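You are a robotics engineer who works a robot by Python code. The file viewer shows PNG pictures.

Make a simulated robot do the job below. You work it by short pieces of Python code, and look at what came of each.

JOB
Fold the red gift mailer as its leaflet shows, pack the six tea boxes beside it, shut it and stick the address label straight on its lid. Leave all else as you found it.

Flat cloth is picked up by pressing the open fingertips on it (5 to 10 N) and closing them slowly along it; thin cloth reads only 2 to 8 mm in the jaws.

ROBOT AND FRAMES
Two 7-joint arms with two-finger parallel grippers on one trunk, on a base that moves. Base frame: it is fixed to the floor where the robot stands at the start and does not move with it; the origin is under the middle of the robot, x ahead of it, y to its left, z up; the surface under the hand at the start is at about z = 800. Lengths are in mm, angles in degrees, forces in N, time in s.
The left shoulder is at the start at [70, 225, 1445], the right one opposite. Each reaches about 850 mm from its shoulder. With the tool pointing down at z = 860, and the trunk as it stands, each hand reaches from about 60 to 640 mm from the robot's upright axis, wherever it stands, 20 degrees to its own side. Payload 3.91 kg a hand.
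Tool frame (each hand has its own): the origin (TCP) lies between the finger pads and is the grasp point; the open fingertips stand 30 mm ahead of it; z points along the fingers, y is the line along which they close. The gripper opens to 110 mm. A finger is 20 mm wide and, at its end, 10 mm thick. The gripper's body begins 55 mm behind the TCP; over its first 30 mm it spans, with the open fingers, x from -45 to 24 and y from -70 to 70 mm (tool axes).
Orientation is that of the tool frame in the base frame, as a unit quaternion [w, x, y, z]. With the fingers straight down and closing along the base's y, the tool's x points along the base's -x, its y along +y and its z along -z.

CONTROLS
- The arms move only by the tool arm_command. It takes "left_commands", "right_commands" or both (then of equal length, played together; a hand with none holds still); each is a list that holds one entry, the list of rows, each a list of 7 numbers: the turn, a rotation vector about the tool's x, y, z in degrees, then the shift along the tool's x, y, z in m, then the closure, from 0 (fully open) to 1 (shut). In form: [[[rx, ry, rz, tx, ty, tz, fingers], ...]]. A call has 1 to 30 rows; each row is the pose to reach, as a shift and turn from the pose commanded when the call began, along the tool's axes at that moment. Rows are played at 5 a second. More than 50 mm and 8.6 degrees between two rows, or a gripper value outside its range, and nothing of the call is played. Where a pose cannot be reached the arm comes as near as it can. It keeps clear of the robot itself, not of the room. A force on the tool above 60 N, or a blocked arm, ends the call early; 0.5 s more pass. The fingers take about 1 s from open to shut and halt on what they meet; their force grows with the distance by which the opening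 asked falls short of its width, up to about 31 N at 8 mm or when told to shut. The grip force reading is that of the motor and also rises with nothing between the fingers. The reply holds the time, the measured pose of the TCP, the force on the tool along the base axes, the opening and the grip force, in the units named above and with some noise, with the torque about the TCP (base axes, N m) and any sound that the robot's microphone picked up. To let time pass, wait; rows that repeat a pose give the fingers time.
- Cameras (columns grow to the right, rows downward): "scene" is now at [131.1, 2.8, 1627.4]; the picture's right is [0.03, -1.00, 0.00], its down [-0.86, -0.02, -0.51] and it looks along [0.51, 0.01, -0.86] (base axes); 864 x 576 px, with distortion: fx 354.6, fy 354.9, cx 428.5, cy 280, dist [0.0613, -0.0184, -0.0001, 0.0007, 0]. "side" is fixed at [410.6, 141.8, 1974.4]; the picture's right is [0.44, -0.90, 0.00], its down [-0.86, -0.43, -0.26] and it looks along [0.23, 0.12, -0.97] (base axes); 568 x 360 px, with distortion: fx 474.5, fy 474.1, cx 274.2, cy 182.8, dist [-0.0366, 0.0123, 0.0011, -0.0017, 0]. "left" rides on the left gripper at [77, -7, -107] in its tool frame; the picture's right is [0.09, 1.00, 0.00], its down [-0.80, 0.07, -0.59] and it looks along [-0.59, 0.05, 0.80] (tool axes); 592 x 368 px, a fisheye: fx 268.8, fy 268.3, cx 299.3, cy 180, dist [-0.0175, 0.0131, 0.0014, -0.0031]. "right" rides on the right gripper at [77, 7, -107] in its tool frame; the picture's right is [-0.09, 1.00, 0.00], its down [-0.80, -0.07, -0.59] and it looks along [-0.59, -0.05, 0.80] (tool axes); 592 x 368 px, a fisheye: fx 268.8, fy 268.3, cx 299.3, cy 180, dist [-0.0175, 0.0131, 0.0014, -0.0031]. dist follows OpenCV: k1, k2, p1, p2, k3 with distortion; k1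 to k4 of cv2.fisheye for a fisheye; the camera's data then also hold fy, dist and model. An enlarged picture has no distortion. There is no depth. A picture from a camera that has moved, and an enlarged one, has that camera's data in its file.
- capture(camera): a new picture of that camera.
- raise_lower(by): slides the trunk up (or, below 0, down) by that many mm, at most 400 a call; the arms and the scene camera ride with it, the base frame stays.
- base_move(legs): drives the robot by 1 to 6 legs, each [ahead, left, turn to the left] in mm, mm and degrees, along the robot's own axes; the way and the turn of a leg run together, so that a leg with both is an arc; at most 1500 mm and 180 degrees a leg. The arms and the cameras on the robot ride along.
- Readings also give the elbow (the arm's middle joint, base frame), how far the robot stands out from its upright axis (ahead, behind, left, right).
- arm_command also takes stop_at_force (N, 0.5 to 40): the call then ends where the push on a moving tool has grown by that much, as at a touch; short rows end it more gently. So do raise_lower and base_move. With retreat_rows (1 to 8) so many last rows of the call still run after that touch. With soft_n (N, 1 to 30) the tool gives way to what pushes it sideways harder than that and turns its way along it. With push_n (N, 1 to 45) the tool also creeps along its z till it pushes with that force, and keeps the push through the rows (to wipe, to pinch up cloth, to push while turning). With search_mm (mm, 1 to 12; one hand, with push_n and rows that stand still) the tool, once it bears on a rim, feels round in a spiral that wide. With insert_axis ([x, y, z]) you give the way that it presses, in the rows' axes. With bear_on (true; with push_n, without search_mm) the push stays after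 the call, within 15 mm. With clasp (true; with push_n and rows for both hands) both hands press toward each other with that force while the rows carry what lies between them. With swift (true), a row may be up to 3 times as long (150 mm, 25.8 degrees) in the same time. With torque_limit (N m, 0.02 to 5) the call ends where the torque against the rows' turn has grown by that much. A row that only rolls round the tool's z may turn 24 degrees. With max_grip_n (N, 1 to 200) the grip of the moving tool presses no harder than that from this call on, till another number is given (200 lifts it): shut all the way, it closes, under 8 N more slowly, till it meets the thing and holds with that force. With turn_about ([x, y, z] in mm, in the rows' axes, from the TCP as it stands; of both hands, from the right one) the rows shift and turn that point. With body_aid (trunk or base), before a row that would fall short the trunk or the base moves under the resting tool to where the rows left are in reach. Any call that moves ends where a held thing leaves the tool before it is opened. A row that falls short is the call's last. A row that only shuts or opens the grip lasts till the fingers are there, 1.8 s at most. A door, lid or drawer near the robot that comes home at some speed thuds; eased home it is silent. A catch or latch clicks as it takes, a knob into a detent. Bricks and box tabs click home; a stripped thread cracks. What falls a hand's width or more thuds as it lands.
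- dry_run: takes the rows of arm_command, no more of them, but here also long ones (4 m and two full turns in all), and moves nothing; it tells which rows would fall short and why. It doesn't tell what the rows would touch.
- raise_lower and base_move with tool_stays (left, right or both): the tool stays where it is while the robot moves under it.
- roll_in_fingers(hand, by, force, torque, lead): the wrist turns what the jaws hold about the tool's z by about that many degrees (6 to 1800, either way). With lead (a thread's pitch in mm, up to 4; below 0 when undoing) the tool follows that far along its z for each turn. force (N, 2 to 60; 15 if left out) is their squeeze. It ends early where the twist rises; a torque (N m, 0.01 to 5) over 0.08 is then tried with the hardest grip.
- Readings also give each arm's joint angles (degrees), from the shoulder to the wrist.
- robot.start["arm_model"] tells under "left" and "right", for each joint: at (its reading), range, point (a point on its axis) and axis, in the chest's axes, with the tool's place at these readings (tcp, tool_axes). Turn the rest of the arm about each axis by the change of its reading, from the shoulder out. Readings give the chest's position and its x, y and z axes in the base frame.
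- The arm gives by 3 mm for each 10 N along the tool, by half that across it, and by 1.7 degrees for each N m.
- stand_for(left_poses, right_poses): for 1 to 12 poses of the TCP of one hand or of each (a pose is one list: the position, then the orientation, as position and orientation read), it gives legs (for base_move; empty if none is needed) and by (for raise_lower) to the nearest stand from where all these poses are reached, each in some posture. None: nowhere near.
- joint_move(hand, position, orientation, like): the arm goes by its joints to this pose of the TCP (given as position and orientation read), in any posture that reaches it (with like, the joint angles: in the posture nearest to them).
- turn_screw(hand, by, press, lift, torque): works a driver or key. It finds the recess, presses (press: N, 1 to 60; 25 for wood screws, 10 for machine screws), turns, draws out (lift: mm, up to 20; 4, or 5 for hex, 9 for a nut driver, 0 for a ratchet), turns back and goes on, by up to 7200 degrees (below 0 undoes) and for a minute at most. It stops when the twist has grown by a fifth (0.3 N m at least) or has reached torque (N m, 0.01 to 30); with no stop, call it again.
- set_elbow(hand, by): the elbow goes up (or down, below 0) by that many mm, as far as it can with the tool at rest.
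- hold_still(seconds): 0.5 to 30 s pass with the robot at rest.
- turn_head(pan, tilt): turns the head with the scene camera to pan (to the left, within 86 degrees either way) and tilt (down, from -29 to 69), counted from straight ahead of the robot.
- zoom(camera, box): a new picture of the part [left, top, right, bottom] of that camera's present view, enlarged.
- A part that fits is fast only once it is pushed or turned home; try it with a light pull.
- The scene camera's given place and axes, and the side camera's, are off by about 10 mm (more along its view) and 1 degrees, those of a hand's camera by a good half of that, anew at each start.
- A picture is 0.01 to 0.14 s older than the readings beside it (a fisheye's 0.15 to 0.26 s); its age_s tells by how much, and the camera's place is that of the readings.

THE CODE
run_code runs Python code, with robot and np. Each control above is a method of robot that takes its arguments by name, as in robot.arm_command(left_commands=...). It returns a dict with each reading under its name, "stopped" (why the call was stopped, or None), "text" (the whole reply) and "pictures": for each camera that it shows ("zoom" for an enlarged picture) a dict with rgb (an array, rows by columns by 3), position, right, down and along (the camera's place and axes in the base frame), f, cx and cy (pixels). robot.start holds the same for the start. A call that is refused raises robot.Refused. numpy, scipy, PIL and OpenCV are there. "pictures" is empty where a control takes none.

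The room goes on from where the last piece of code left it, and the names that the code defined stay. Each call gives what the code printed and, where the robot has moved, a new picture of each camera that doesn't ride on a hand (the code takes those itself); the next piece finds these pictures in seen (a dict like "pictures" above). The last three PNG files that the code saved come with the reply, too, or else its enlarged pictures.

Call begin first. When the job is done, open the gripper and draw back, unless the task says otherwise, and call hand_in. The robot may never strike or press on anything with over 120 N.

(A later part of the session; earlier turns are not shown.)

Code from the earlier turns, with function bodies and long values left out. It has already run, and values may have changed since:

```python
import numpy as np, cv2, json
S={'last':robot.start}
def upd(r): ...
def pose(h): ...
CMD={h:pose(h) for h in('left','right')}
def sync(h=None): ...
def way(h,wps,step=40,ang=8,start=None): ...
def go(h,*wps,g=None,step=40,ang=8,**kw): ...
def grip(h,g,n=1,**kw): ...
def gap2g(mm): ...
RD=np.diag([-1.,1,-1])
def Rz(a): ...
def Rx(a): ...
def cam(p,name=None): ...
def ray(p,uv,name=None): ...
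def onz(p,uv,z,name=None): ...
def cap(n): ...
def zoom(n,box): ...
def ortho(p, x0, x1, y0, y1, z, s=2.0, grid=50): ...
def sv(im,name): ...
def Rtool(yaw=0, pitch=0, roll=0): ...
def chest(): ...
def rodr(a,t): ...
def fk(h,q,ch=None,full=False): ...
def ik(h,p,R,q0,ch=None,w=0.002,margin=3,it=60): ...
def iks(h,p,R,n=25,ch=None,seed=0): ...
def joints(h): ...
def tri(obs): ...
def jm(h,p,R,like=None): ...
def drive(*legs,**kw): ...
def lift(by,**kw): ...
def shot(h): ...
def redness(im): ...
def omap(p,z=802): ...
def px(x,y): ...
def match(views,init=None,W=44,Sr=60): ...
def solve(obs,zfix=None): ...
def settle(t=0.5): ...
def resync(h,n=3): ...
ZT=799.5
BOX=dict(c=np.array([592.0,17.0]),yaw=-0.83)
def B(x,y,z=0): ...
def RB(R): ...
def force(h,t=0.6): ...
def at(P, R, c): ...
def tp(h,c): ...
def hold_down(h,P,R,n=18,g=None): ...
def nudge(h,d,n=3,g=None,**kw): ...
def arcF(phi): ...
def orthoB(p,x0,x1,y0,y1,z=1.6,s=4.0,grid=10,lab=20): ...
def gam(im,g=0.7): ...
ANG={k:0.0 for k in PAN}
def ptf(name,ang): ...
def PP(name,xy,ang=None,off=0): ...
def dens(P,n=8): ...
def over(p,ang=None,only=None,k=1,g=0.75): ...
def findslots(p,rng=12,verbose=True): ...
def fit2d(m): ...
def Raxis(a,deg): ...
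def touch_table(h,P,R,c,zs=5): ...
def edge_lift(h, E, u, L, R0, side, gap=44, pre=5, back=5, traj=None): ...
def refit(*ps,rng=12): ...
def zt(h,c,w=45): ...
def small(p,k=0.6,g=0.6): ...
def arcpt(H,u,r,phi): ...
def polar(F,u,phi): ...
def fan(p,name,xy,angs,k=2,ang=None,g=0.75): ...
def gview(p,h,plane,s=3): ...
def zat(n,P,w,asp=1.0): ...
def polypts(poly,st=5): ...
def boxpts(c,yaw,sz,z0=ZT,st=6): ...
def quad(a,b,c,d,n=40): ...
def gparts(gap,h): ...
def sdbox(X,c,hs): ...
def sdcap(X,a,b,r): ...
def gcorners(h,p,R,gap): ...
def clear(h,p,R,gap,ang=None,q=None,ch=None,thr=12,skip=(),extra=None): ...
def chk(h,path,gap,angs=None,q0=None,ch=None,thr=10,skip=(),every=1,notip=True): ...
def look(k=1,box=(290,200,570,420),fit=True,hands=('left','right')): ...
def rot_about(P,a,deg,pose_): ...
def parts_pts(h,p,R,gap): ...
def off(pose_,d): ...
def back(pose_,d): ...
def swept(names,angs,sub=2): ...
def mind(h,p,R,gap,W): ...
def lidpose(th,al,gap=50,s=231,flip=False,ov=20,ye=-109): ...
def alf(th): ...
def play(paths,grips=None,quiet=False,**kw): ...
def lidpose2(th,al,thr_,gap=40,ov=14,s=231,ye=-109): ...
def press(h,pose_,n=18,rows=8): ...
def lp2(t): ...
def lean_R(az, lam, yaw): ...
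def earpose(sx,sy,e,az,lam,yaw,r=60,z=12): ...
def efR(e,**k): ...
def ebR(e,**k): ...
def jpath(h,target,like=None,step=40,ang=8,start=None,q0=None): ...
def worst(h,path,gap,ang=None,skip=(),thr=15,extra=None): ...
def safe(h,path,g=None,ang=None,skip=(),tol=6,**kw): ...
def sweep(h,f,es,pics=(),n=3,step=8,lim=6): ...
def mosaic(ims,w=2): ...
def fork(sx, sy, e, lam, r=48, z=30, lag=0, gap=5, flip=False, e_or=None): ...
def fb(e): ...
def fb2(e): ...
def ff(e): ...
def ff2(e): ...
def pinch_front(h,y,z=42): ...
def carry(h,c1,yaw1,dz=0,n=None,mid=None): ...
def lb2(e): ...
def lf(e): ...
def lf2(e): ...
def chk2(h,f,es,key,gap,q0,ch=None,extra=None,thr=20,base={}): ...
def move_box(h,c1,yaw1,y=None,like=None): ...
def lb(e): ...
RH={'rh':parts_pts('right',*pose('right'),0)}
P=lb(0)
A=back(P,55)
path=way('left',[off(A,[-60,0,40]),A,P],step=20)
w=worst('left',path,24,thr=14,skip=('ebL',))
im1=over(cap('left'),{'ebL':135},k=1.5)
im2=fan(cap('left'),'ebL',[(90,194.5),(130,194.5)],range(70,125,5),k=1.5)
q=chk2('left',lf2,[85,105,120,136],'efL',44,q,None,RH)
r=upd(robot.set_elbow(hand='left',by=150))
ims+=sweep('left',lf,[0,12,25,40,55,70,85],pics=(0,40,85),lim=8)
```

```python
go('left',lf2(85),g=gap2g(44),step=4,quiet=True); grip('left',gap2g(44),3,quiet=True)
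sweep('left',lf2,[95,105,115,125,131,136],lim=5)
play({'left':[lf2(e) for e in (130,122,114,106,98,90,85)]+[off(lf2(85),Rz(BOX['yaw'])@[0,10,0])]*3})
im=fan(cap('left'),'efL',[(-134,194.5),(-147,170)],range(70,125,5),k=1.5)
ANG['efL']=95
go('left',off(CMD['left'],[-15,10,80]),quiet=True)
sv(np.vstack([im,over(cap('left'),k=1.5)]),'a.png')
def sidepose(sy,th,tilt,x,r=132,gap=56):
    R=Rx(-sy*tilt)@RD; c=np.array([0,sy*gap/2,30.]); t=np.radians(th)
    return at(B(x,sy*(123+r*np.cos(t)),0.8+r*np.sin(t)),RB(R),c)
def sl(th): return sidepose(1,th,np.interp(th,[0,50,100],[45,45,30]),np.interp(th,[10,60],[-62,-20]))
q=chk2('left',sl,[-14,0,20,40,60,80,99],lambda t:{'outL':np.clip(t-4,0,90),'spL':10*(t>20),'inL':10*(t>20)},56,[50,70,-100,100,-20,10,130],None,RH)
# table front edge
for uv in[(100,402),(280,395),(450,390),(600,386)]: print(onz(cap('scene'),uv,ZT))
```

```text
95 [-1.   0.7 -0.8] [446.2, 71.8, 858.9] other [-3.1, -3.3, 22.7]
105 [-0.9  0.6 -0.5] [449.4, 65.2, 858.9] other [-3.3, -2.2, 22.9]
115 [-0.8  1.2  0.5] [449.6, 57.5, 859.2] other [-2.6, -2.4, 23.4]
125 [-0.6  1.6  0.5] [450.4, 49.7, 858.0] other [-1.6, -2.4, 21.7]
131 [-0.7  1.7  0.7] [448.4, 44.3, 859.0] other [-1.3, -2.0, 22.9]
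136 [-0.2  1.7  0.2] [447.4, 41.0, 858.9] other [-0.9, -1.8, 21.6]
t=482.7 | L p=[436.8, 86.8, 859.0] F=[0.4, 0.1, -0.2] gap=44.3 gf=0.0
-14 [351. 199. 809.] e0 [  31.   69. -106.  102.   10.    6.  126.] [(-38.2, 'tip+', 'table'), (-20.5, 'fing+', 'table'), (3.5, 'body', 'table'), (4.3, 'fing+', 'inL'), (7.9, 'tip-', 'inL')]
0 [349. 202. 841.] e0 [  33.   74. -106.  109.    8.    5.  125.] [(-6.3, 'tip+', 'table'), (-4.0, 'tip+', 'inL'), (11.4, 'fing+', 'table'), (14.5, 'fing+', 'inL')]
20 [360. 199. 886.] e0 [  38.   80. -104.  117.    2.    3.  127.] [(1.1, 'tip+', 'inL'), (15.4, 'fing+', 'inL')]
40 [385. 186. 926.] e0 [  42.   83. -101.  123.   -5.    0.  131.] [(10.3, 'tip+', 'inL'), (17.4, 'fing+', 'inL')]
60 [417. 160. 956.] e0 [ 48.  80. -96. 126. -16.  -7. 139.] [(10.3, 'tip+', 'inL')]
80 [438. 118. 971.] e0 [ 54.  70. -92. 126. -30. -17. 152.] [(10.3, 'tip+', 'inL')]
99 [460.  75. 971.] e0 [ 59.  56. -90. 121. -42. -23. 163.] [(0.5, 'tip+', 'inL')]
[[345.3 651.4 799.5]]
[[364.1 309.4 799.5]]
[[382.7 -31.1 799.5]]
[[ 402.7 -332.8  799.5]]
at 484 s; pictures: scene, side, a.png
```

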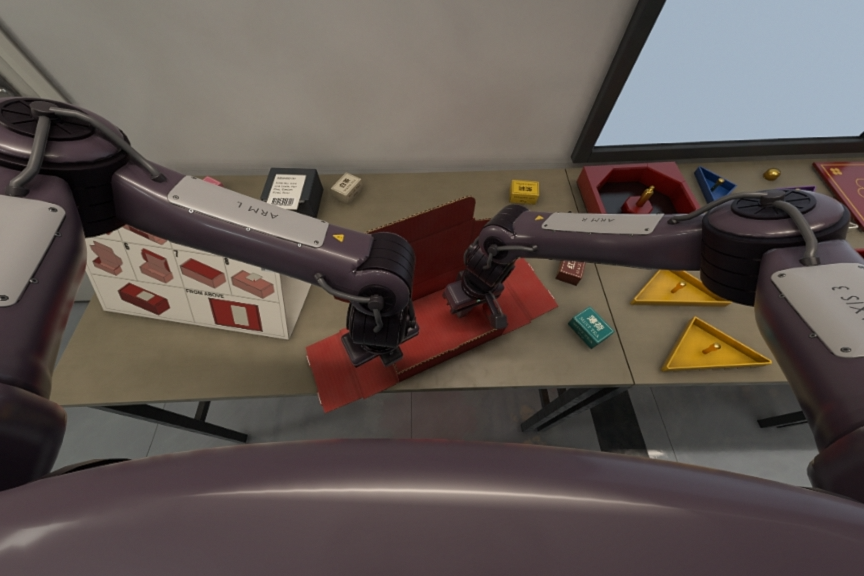

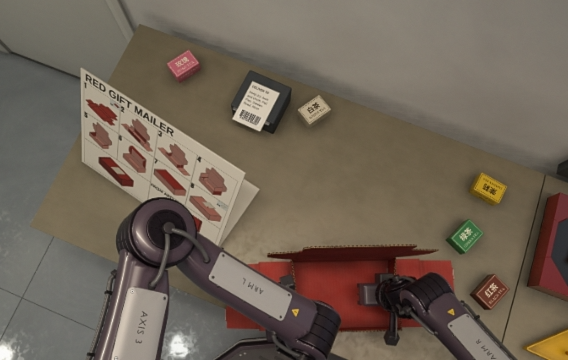

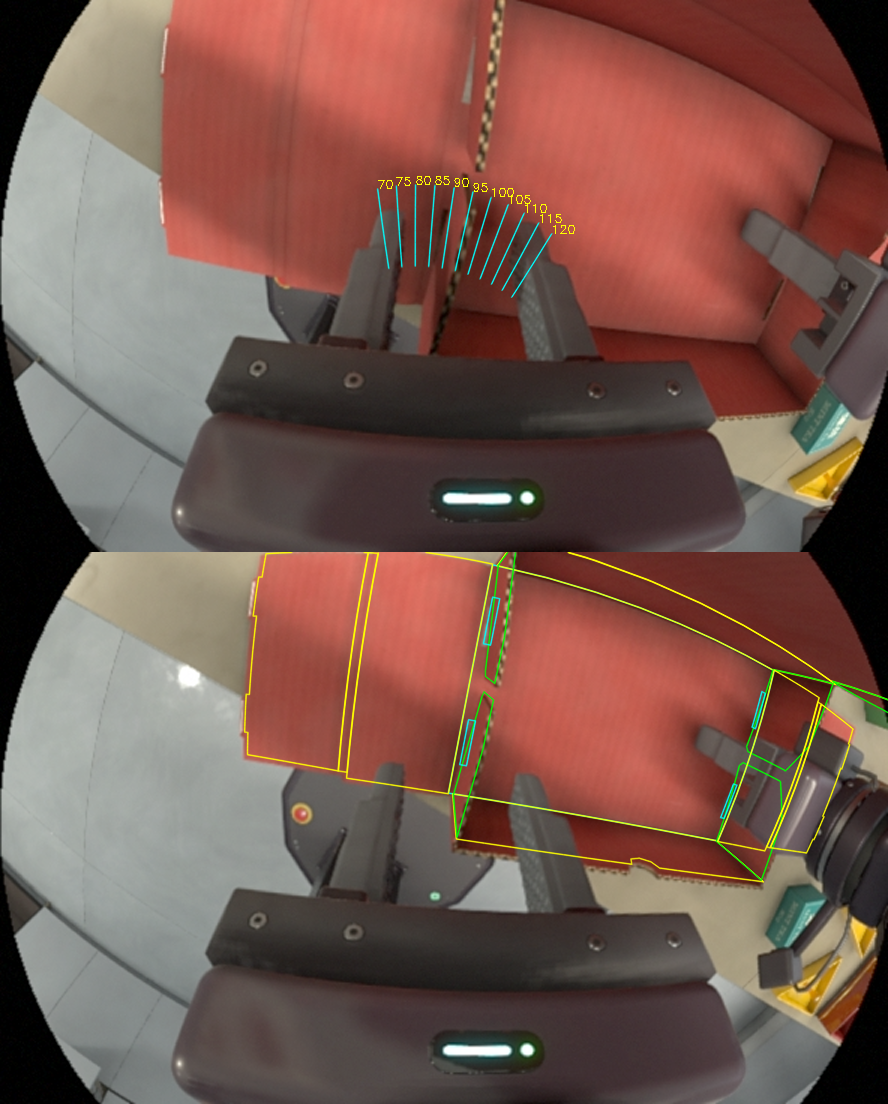

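```python
ANG.update(front=88)
def sl(th): return sidepose(1,th,np.interp(th,[0,50,100],[45,45,30]),np.interp(th,[10,60],[-65,-25]))
yb=Rz(BOX['yaw'])@[0,1,0]; xb=Rz(BOX['yaw'])@[1,0,0]
P=sl(-13); A=off(back(P,55),yb*10)
safe('left',jpath('left',off(A,[0,0,50]),[35,72,-106,105,8,5,125]),g=gap2g(56))
resync('left',2)
go('left',A,off(back(P,20),yb*6),step=15,quiet=True); im0=over(cap('left'))
go('left',P,step=8)
ims=[im0,over(cap('left'))]
ims+=sweep('left',sl,[-5,3,12,22,34,46,58,70,82,92],pics=(34,92),lim=6)
sv(mosaic(ims),'b.png'); sv(over(zoom('scene',[250,200,560,440]),{'outL':84,'spL':9,'inL':9}),'a.png')
```

```text
t=489.7 | L p=[326.5, 243.3, 899.3] F=[0.2, 0.0, 0.4] gap=56.2 gf=0.0
t=494.1 | L p=[346.9, 195.8, 813.4] F=[0.4, -0.1, 0.2] gap=56.2 gf=0.0
-5 [-0.3 -0.  -0.3] [345.5, 198.6, 831.2] other [-2.5, -2.7, 23.2]
3 [-1.1  0.1 -0.3] [344.5, 198.6, 849.5] other [-1.9, -4.0, 22.9]
12 [-0.8  0.9 -0.4] [346.8, 198.5, 870.2] other [-1.7, -2.9, 22.3]
22 [-0.8  0.6 -0.7] [359.1, 194.8, 891.5] other [-2.3, -3.4, 22.9]
34 [-0.8  0.1 -1. ] [374.0, 188.0, 916.9] other [-2.1, -3.2, 22.9]
46 [-1.2  0.3 -0.5] [389.6, 176.2, 938.7] other [-1.8, -3.4, 23.2]
58 [-0.9  0.6 -1.1] [409.3, 159.8, 954.8] other [-2.0, -3.2, 23.2]
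70 [-0.6  0.4 -0.4] [422.1, 136.0, 966.3] other [-2.2, -2.7, 22.8]
82 [-0.6  0.5 -0.3] [434.9, 108.2, 973.3] other [-2.7, -3.1, 23.5]
92 [-0.6  0.7  0.1] [445.6, 87.1, 974.1] other [-1.3, -3.2, 20.9]
at 509 s; pictures: scene, side, b.png, a.png
```

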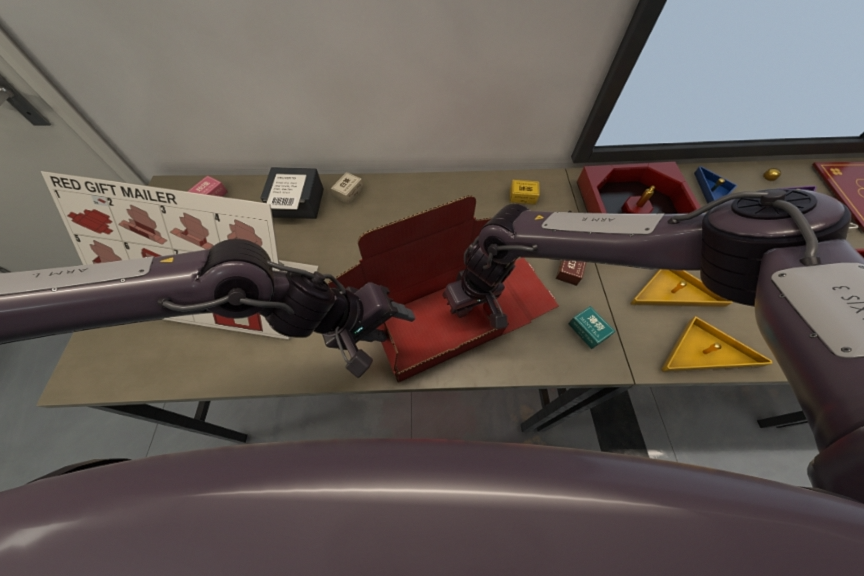

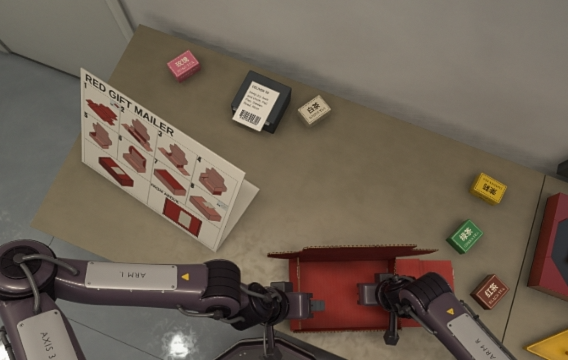

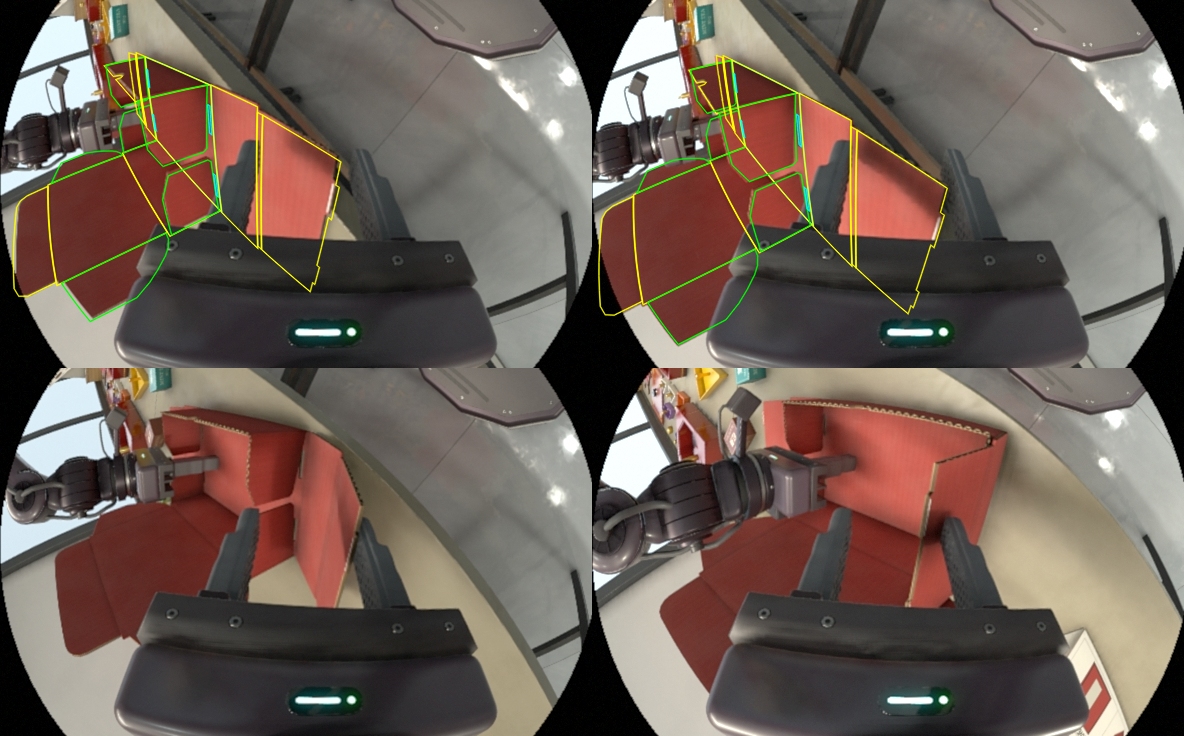

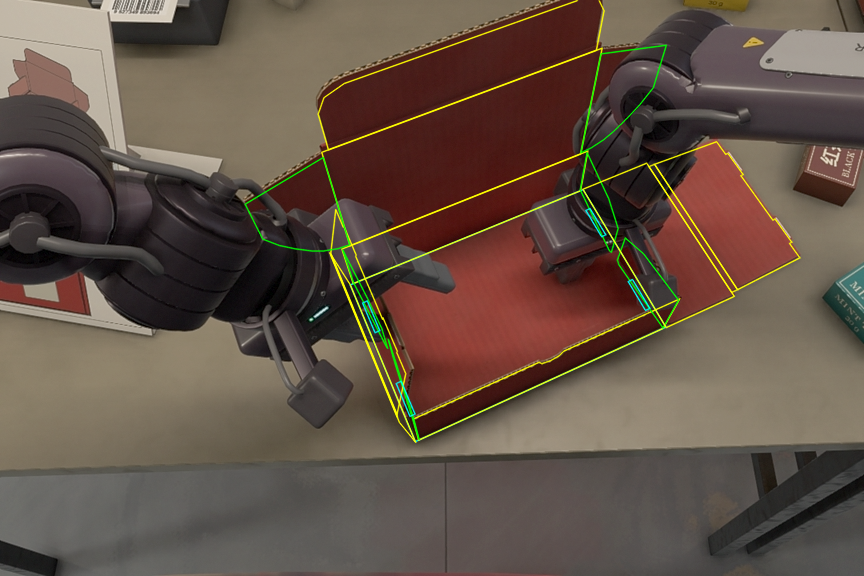

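```python
sweep('left',sl,[97,102],lim=6)
im1=over(cap('left'),{'outL':90,'spL':12,'inL':12},k=1.5)
play({'left':[sl(t) for t in (96,90,84,78,72,66,60,54,50,50)]})
go('left',back(CMD['left'],45),quiet=True)
ANG.update(outL=56,spL=2,inL=2)
sv(np.vstack([im1,over(cap('left'),k=1.5)]),'b.png'); sv(over(zoom('scene',[250,170,600,440])),'a.png')
```

```text
97 [-0.9  1.7 -0.2] [451.4, 75.6, 971.7] other [-1.2, -3.6, 20.6]
102 [-1.5  1.8  0. ] [457.8, 65.9, 970.2] other [-1.9, -2.4, 22.5]
t=513.0 | L p=[395.6, 171.6, 945.5] F=[0.6, 0.3, 0.3] gap=56.0 gf=0.0
at 514 s; pictures: scene, side, b.png, a.png
```

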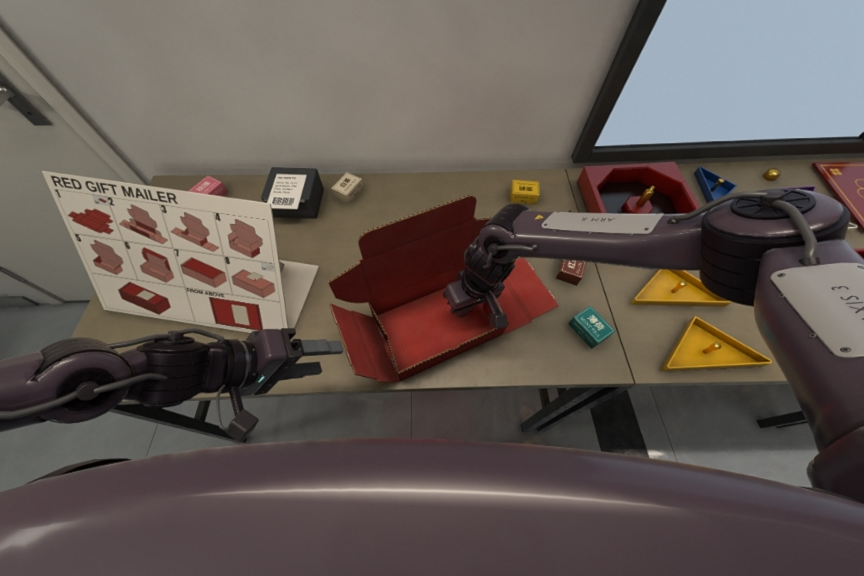

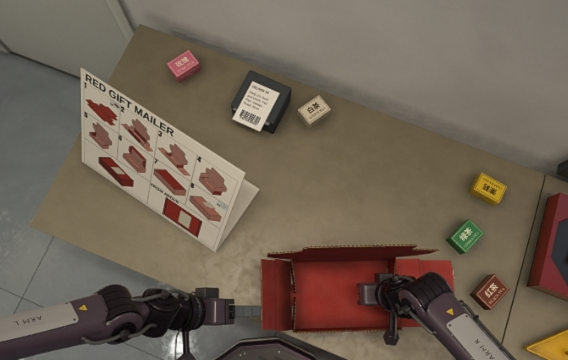

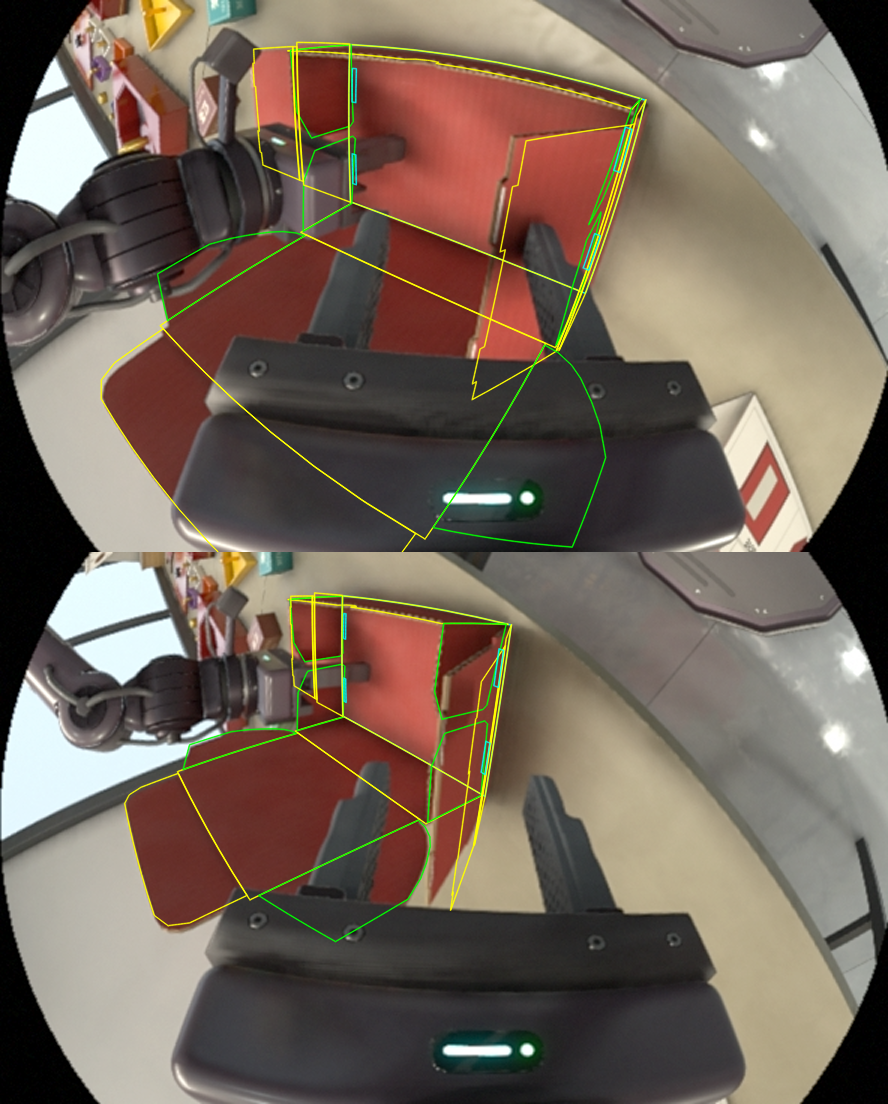

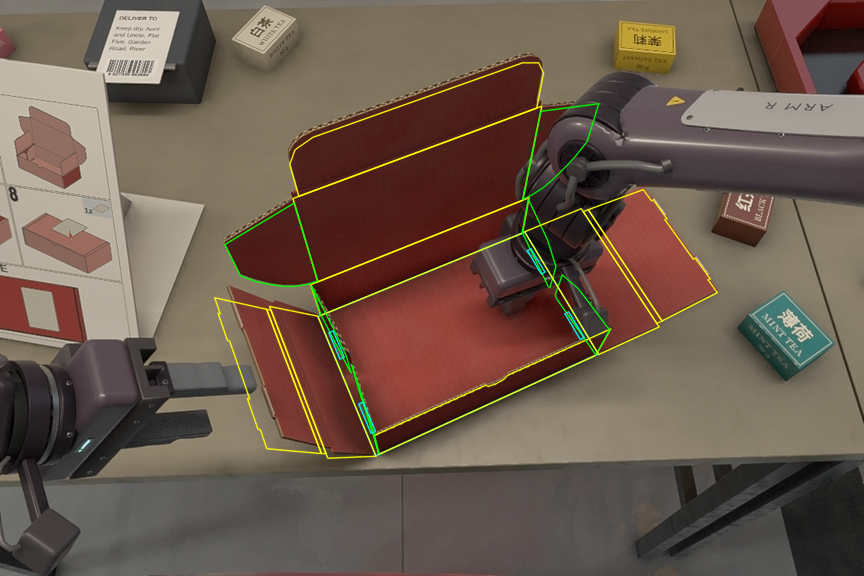

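```python
ANG.update(outL=58,spL=5,inL=5,back=89.5,lid=1)
sync('right'); go('right',off(CMD['right'],[0,0,60]),off(CMD['right'],[-10,-10,120]),off(CMD['right'],[-100,-150,160]),quiet=True)
safe('left',way('left',[off(CMD['left'],[0,0,70])]),quiet=True)
look(box=(250,150,620,440))
P=pinch_front('left',20)
safe('left',jpath('left',off(P,[0,0,120]),[65,30,-110,105,-65,-25,100]),g=gap2g(30))
move_box('left',[515,40],-26,y=20)
go('left',off(CMD['left'],[0,20,50]),quiet=True)
look(box=(250,150,620,440));
```

```text
box [520.4   2.8] 27.24 n 2 res 2.8
t=521.7 | L p=[438.7, -17.8, 991.6] F=[0.1, -0.4, -0.7] gap=30.0 gf=0.0
t=527.2 | L p=[438.0, -17.3, 872.6] F=[0.6, 0.2, 0.2] gap=2.7 gf=31.1
t=535.0 | L p=[450.6, 92.6, 872.1] F=[0.1, 1.3, 1.1] gap=2.7 gf=30.8
box [513.4  40.8] -26.19 n 3 res 1.0
at 538 s; pictures: scene, side, a.png, b.png
```

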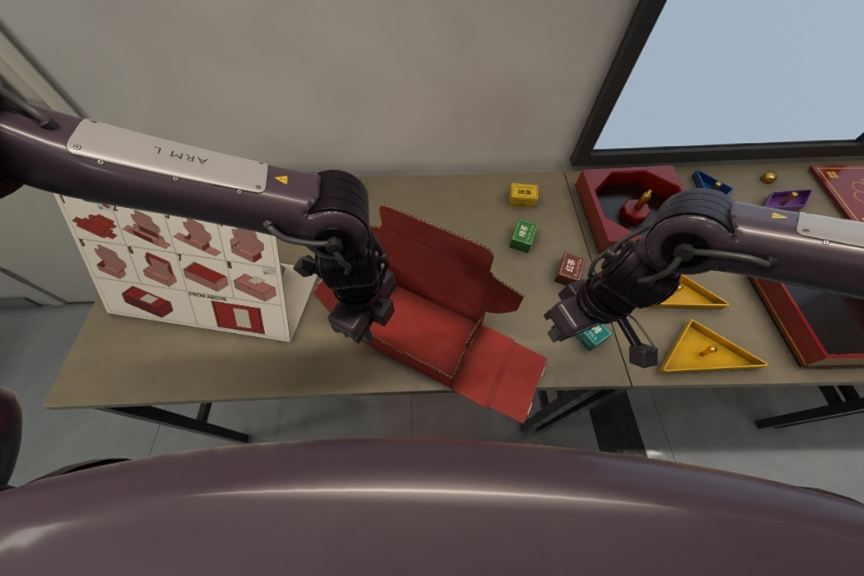

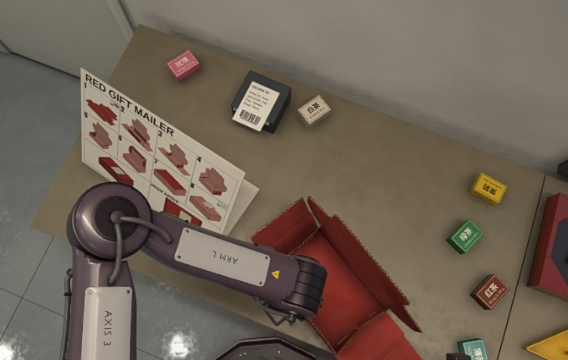

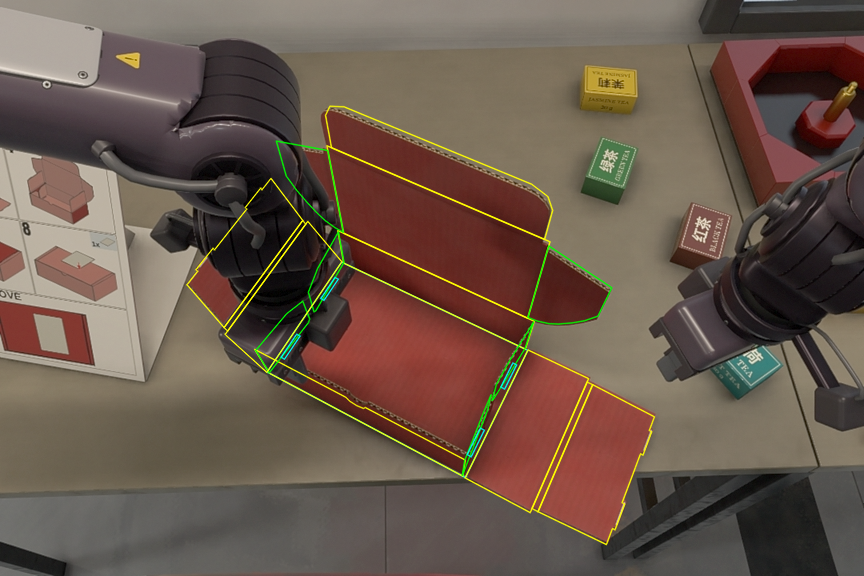

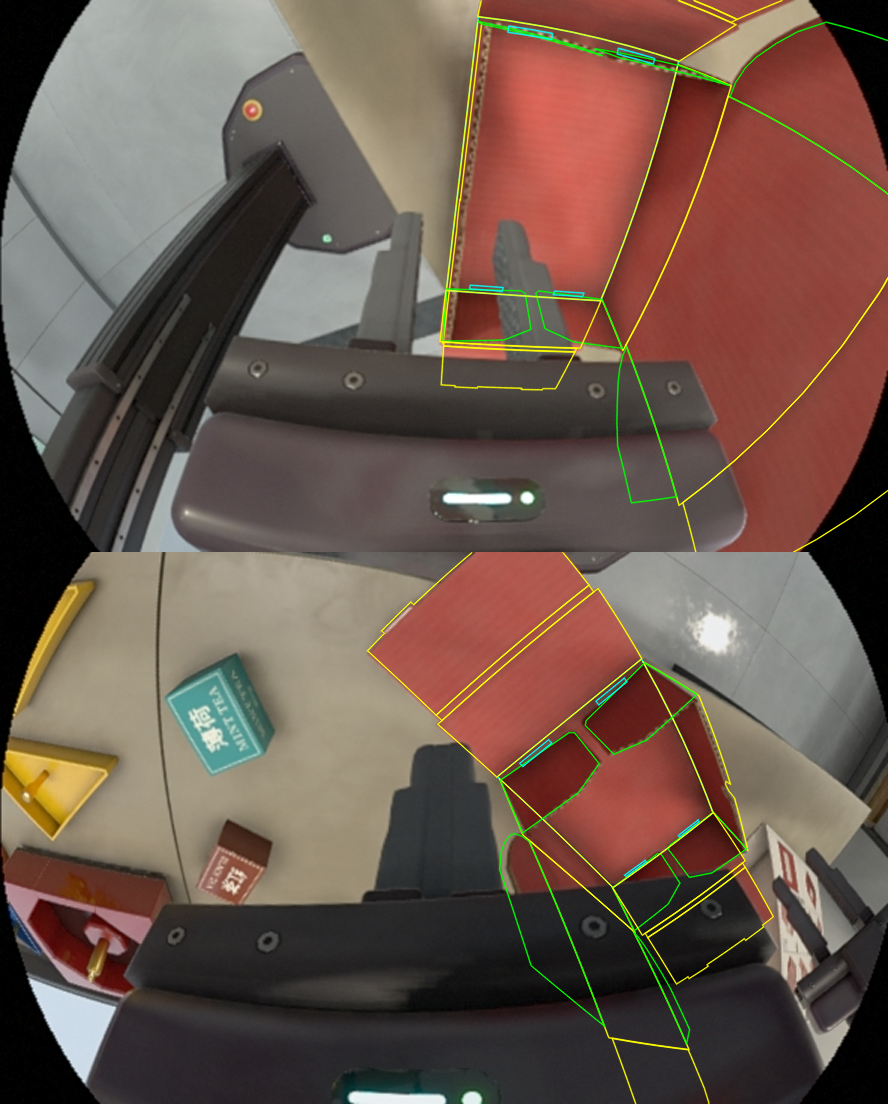

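```python
ANG.update(front=91,back=90.2,lid=1)
PLh=at(B(-8,66,1.6),RB(Rx(-8)@Rtool(0,5)),[10,0,30])
safe('left',jpath('left',off(PLh,[0,0,120]),[64,25,-105,80,-52,-11,118]),g=1.0)
safe('left',way('left',[off(PLh,[0,0,25])],step=20)); resync('left',1)
press('left',PLh,24)
refit(zoom('scene',[250,150,620,440]),cap('left'),cap('right'),rng=6)
LH={'lh':parts_pts('left',*pose('left'),0)}
def sr(th): return sidepose(-1,th,np.interp(th,[0,50,100],[45,45,30]),np.interp(th,[10,60],[-63,-25]))
q=chk2('right',sr,[-13,0,20,40,60,80,99],lambda t:{'outR':np.clip(t-4,0,90),'spR':10*(t>20),'inR':10*(t>20)},56,[35,72,-106,105,8,5,125],None,LH)
yb=Rz(BOX['yaw'])@[0,1,0]; xb=Rz(BOX['yaw'])@[1,0,0]
P=sr(-13); A=off(back(P,55),-yb*10)
C=gcorners('right',*P,56); low=C[C[:,2]<ZT+3]; print('margin to table edge',np.min(381-0.058*low[:,1]-low[:,0]))
```

```text
t=541.1 | L p=[543.4, 104.6, 951.4] F=[0.9, 0.9, -0.4] gap=0.1 gf=24.0
t=542.6 | L p=[542.1, 103.1, 856.8] F=[0.4, 0.3, 0.6] gap=0.1 gf=24.0
t=547.0 | L p=[544.6, 103.5, 833.1] F=[-5.7, 2.4, 20.9] gap=0.1 gf=23.9
box [513.5  40.4] -25.72 n 2 res 1.4
-13 [ 347. -160.  812.] e0 [  31.   63. -107.  102.   11.    1.  126.] [(-36.0, 'tip-', 'table'), (-18.3, 'fing-', 'table'), (3.0, 'fing-', 'inR'), (5.8, 'body', 'table'), (8.6, 'tip-', 'inR')]
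0 [ 345. -163.  841.] e0 [  33.   68. -107.  108.    9.   -0.  125.] [(-6.3, 'tip-', 'table'), (-4.2, 'tip-', 'inR'), (11.4, 'fing-', 'table'), (14.5, 'fing-', 'inR')]
20 [ 356. -159.  886.] e0 [  37.   74. -106.  117.    4.   -3.  127.] [(1.1, 'tip-', 'inR'), (15.4, 'fing-', 'inR')]
40 [ 379. -145.  926.] e0 [  42.   76. -103.  123.   -3.   -7.  131.] [(10.4, 'tip-', 'inR'), (17.4, 'fing-', 'inR')]
60 [ 409. -118.  956.] e0 [ 48.  72. -98. 125. -14. -14. 140.] [(10.4, 'tip-', 'inR')]
80 [430. -76. 971.] e0 [ 54.  61. -95. 125. -29. -23. 154.] [(10.4, 'tip-', 'inR')]
99 [450. -33. 971.] e0 [ 59.  47. -92. 119. -42. -28. 166.] [(-0.0, 'tip-', 'inR')]
margin to table edge 33.93687666286564
at 547 s; pictures: scene, side, 703_zoom.png
```

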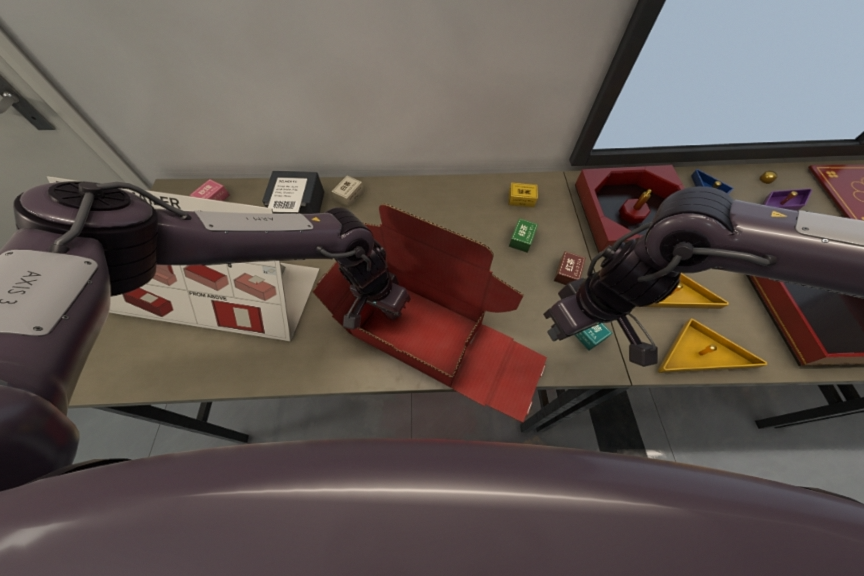

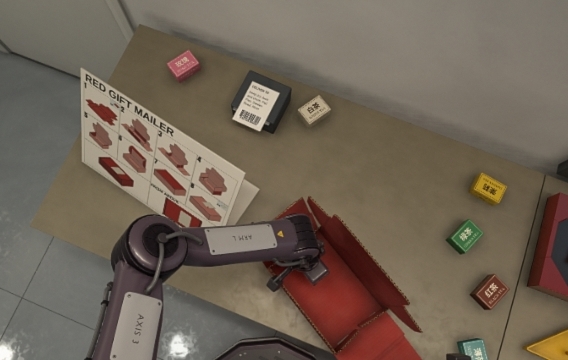

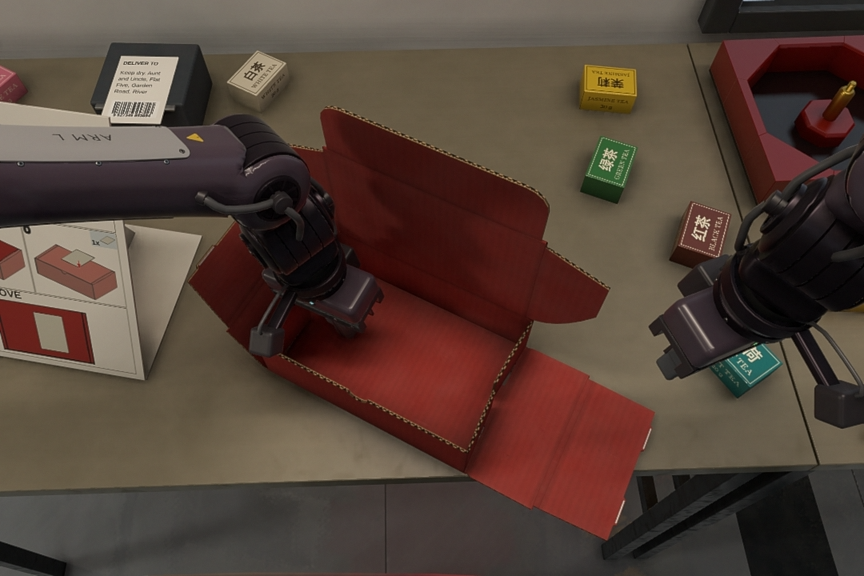

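```python
safe('right',jpath('right',off(A,[0,0,50]),[35,68,-106,105,8,0,125]),g=gap2g(56))
resync('right',2)
go('right',A,off(back(P,20),-yb*6),step=15,quiet=True)
go('right',P,step=8)
ims=[over(cap('right'))]
ims+=sweep('right',sr,[-5,3,12,22,34,46,58,70,82,92,98,103],pics=(34,82,103),lim=6)
sv(mosaic(ims),'b.png'); sv(over(zoom('scene',[300,190,610,430]),{'outR':90,'spR':14,'inR':14}),'a.png')
```

```text
t=550.2 | R p=[325.3, -205.6, 890.0] F=[-0.3, -0.1, -0.6] gap=55.7 gf=0.0
t=553.8 | R p=[347.9, -160.4, 812.0] F=[0.0, 0.5, -0.3] gap=55.7 gf=0.1
-5 [-0.1 -0.2  0.2] [346.3, -163.3, 827.8] other [-4.3, 1.4, 22.5]
3 [-0.2 -0.1 -0.4] [346.5, -162.4, 847.4] other [-4.0, 1.8, 22.9]
12 [-0.6 -0.5 -0.6] [348.7, -160.6, 868.2] other [-3.8, 2.7, 24.3]
22 [-0.9 -0.4 -0.2] [357.4, -160.2, 890.1] other [-3.9, 1.9, 22.7]
34 [-1.4 -0.3 -0.2] [373.0, -151.8, 913.8] other [-4.8, 2.7, 22.5]
46 [-1.2 -0.5 -0.6] [387.1, -138.9, 936.1] other [-4.9, 2.9, 25.4]
58 [-1.2 -0.7 -0.4] [405.0, -121.2, 952.9] other [-4.6, 2.4, 25.3]
70 [-1.2 -0.6  0.3] [417.9, -98.4, 964.9] other [-3.1, 2.4, 23.0]
82 [-0.5 -0.5  0.1] [432.5, -70.8, 969.9] other [-4.3, 2.8, 23.2]
92 [-0.1 -0.8 -0.1] [442.5, -48.2, 973.3] other [-4.8, 2.1, 22.7]
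98 [-0.8 -1.  -0.5] [449.1, -34.2, 971.7] other [-4.3, 1.7, 23.7]
103 [-0.4 -1.8  0.4] [454.8, -23.3, 968.3] other [-4.1, 3.1, 24.2]
at 570 s; pictures: scene, side, b.png, a.png
```

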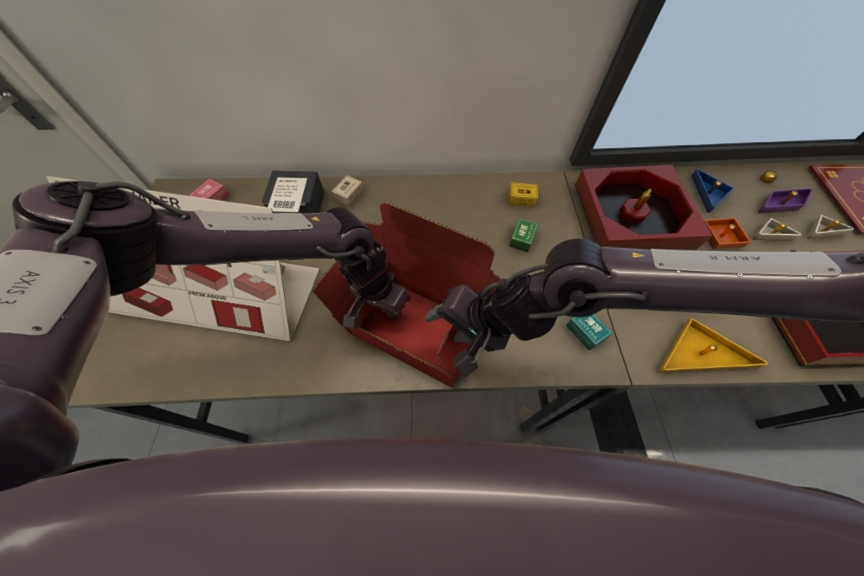

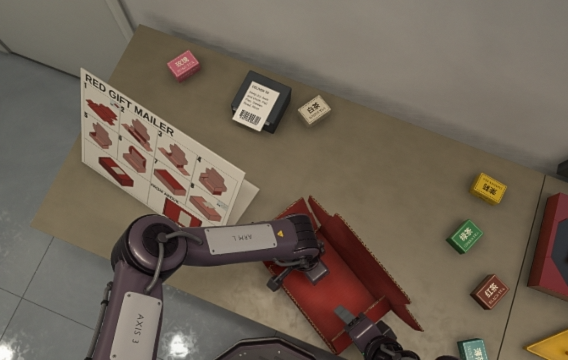

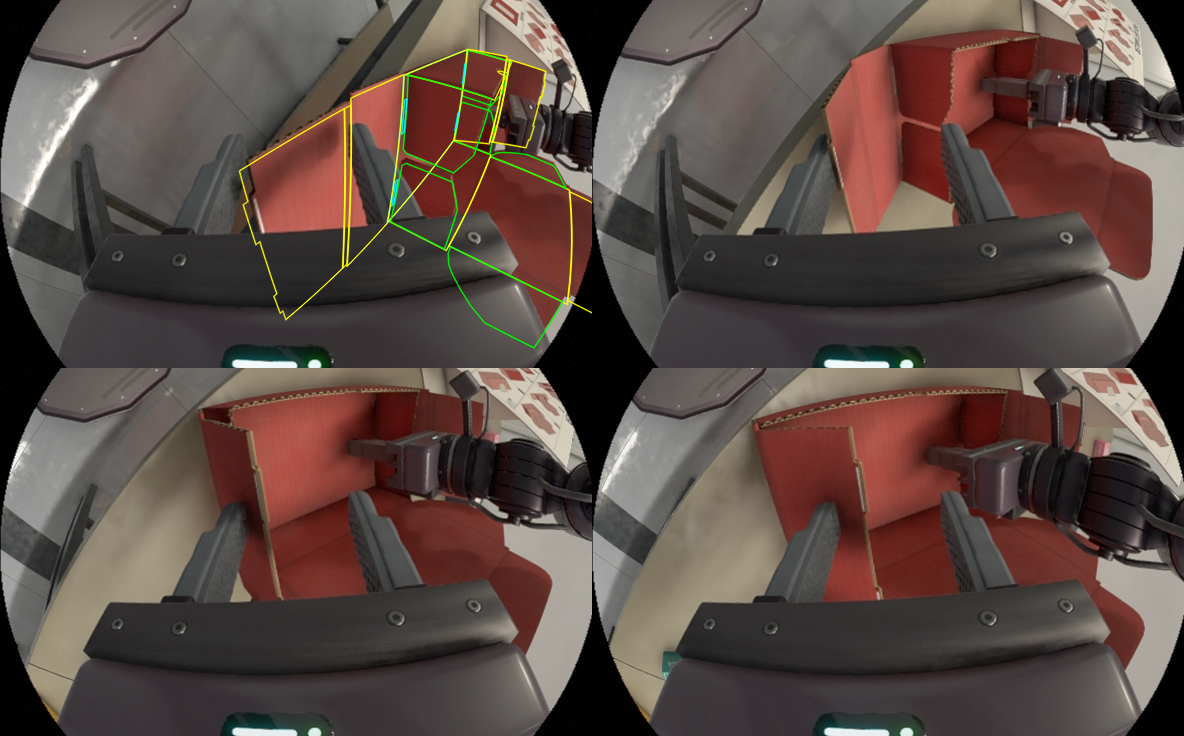

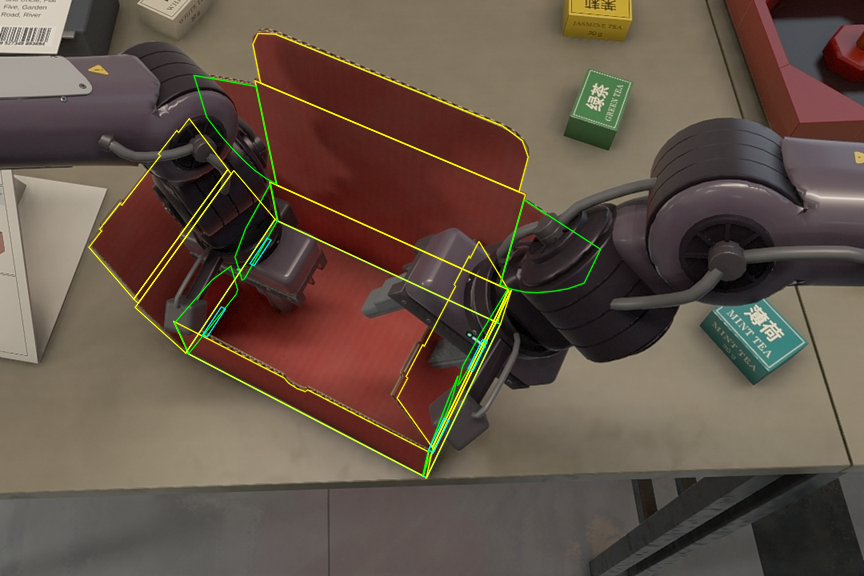

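```python
play({'right':[sr(t) for t in (97,90,84,78,72,66,60,54,50,50)]})
go('right',back(CMD['right'],45),quiet=True); go('right',off(CMD['right'],[0,0,60]),quiet=True)
ANG.update(outR=58,spR=5,inR=5)
def rollpose(sy,u,z,lam,gap,x=-8,corner=0):
    # leading (inner) finger's tip: pad-side corner (corner=0) or outer corner (10) at (u,z)
    R=Rx(-sy*lam)@RD; c=np.array([0,-sy*(gap/2+corner),30.])
    return at(B(x,sy*(123-u),z),RB(R),c)
def rollplan(sy):
    L=[]
    for th in(52,62,72,82,90):
        t=np.radians(th); L.append(('th%d'%th,rollpose(sy,-125*np.cos(t)-1,125*np.sin(t),28,56,corner=10),56,{'out':max(58,th-8),'sp':5+(th>62)*4,'in':5+(th>62)*4}))
    for psi in(15,30,45,60,75):
        t=np.radians(psi); L.append(('psi%d'%psi,rollpose(sy,2+52*np.sin(t)-np.cos(t),75+52*np.cos(t)+np.sin(t),np.interp(psi,[15,75],[28,20]),56,corner=10),56,{'out':90,'sp':psi/2,'in':psi/2}))
    for psi,r,lam,m in((90,48,20,5),(102,48,20,1.2),(114,49,18,1.2),(126,51,14,1.2),(138,54,9,1.2),(150,57,4,1.2),(160,58,0,1.2),(168,58,0,1.2),(174,58,0,1.2),(180,58,0,1.0)):
        t=np.radians(psi); hu=6.5*np.sin(t/2); hz=73.8+6.5*np.cos(t/2)
        u=hu+r*np.sin(t)-0.8*np.cos(t); z=hz+r*np.cos(t)+0.8*np.sin(t); gap=(u+m)/np.cos(np.radians(lam))
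        L.append(('psi%d'%psi,rollpose(sy,u,z,lam,gap),gap,{'out':90,'sp':psi/2,'in':psi/2}))
    return L
def chkplan(h,L,n,q0,extra=None,ch=None,thr=12):
    q=np.array(q0,float)
    for nm,(p,R),gap,a in L:
        q,er=ik(h,p,R,q,ch); cl=clear(h,p,R,gap,{k+n:v for k,v in a.items()},q,ch,thr,(),extra)
        print(nm,p.round(0),'gap%.0f e%.0f'%(gap,er),q.round(0),cl[:5])
chkplan('right',rollplan(-1),'R',joints('right'),LH)
```

```text
t=572.8 | R p=[392.5, -135.1, 942.1] F=[-0.1, 0.4, -0.5] gap=55.5 gf=0.1
th52 [ 398. -180.  907.] gap56 e0 [  60.   72. -110.  121.  -23.  -17.  144.] []
th62 [ 406. -164.  919.] gap56 e0 [  61.   69. -109.  122.  -26.  -18.  147.] [(1.3, 'tip+', 'inR'), (4.0, 'fing+', 'inR')]
th72 [ 415. -146.  927.] gap56 e0 [  62.   66. -108.  122.  -28.  -20.  151.] [(-0.1, 'tip+', 'inR'), (6.7, 'fing+', 'inR')]
th82 [ 424. -126.  932.] gap56 e0 [  63.   62. -106.  121.  -30.  -21.  155.] [(0.3, 'tip+', 'inR'), (10.3, 'fing+', 'inR')]
th90 [ 432. -111.  933.] gap56 e0 [  64.   59. -106.  120.  -32.  -22.  157.] [(0.6, 'tip+', 'inR')]
psi15 [439. -97. 934.] gap56 e0 [  64.   56. -105.  118.  -33.  -23.  159.] [(-0.2, 'tip+', 'inR')]
psi30 [444. -85. 930.] gap56 e0 [  65.   52. -104.  116.  -36.  -24.  163.] [(-0.4, 'tip+', 'inR')]
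psi45 [449. -75. 924.] gap56 e0 [  65.   48. -104.  114.  -39.  -24.  166.] [(-0.5, 'tip+', 'inR')]
psi60 [453. -67. 915.] gap56 e0 [  65.   44. -104.  111.  -42.  -25.  168.] [(-1.5, 'tip+', 'inR')]
psi75 [455. -61. 904.] gap56 e0 [  64.   41. -103.  108.  -44.  -25.  169.] [(-2.8, 'tip+', 'inR'), (10.1, 'tip-', 'outR'), (11.8, 'tip-', 'spR')]
psi90 [459. -55. 896.] gap61 e0 [  63.   39. -104.  106.  -43.  -25.  169.] [(0.9, 'tip+', 'inR'), (5.0, 'tip-', 'outR'), (10.0, 'tip-', 'spR')]
psi102 [460. -53. 887.] gap57 e0 [  63.   38. -104.  104.  -42.  -25.  168.] [(0.9, 'tip+', 'inR'), (1.9, 'tip-', 'outR'), (9.5, 'tip-', 'spR'), (10.1, 'tip-', 'efR'), (11.7, 'tip-', 'ebR')]
psi114 [460. -53. 878.] gap54 e0 [  62.   36. -104.  102.  -43.  -25.  169.] [(0.9, 'tip+', 'inR'), (1.6, 'tip-', 'outR'), (10.4, 'tip-', 'efR'), (10.7, 'fing-', 'outR'), (11.2, 'fing-', 'spR')]
psi126 [460. -53. 870.] gap50 e0 [ 59.  33. -99.  98. -51. -27. 169.] [(1.8, 'tip-', 'outR'), (2.2, 'tip+', 'inR'), (8.6, 'fing-', 'outR'), (10.3, 'tip-', 'efR'), (10.5, 'fing-', 'spR')]
psi138 [460. -52. 862.] gap45 e0 [ 54.  30. -92.  93. -60. -31. 169.] [(0.9, 'tip+', 'inR'), (1.7, 'tip-', 'outR'), (6.1, 'fing-', 'outR'), (8.1, 'fing-', 'spR'), (10.2, 'tip-', 'efR')]
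psi150 [459. -53. 855.] gap37 e0 [ 50.  25. -87.  88. -68. -34. 169.] [(1.5, 'tip-', 'outR'), (1.7, 'tip+', 'inR'), (2.5, 'j5', 'flap'), (3.5, 'fing-', 'outR'), (4.7, 'fing-', 'spR')]
psi160 [458. -55. 850.] gap28 e0 [ 47.  22. -82.  84. -74. -37. 169.] [(-10.7, 'j5', 'flap'), (0.9, 'tip+', 'inR'), (1.2, 'fing-', 'outR'), (1.2, 'fing-', 'spR'), (1.2, 'tip-', 'outR')]
psi168 [457. -59. 847.] gap21 e0 [ 47.  23. -82.  84. -74. -37. 169.] [(-8.8, 'j5', 'flap'), (0.9, 'tip+', 'inR'), (1.2, 'fing-', 'outR'), (1.2, 'fing-', 'spR'), (1.2, 'tip-', 'outR')]
psi174 [456. -61. 846.] gap15 e0 [ 47.  23. -82.  84. -73. -38. 168.] [(-7.1, 'j5', 'flap'), (0.9, 'tip+', 'inR'), (1.2, 'fing-', 'outR'), (1.2, 'fing-', 'spR'), (1.2, 'tip-', 'outR')]
psi180 [454. -64. 845.] gap8 e0 [ 47.  24. -82.  85. -73. -38. 168.] [(-5.2, 'j5', 'flap'), (-2.7, 'fing+', 'efR'), (-2.7, 'tip+', 'efR'), (0.8, 'fing+', 'inR'), (0.8, 'fing+', 'spR')]
at 575 s; pictures: scene, side
```

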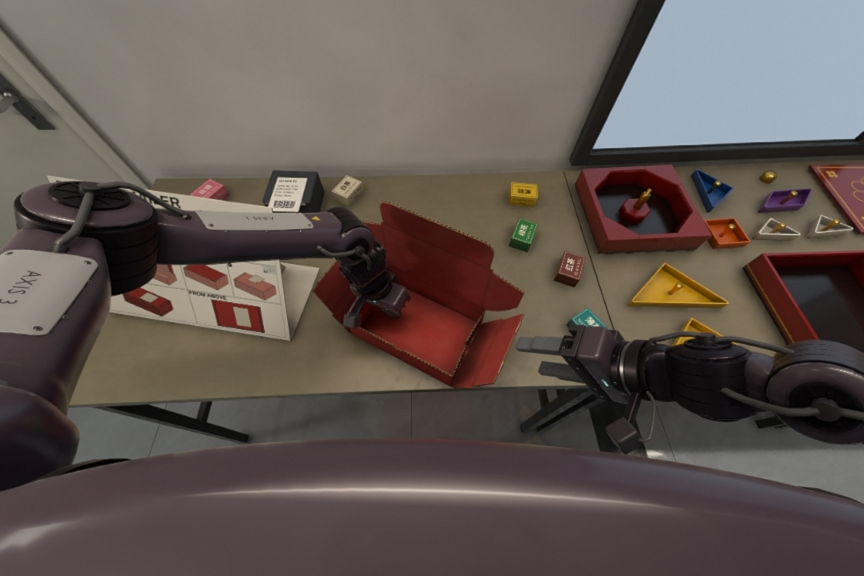

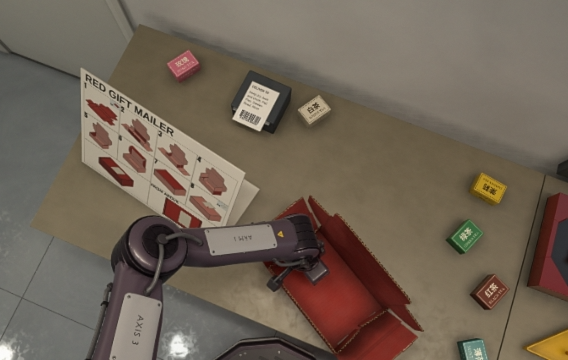

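```python
sync('left'); go('left',off(CMD['left'],[0,0,70]),off(CMD['left'],[-30,0,130]),quiet=True)
go('right',off(CMD['right'],[-20,-100,50]),quiet=True)
move_box('left',[528,-55],0,y=20,like=[65,30,-110,105,-65,-25,60])
go('left',off(CMD['left'],[0,60,60]),quiet=True)
look(box=(300,150,640,430))
```

```text
t=584.6 | L p=[450.0, 95.0, 872.9] F=[0.3, -0.6, -0.7] gap=2.5 gf=31.0
t=588.1 | L p=[447.5, -35.2, 873.2] F=[-0.3, 0.6, 2.1] gap=2.5 gf=30.9
box [523.  -54.3] -0.14 n 2 res 0.1
at 592 s; pictures: scene, side, a.png, b.png
```

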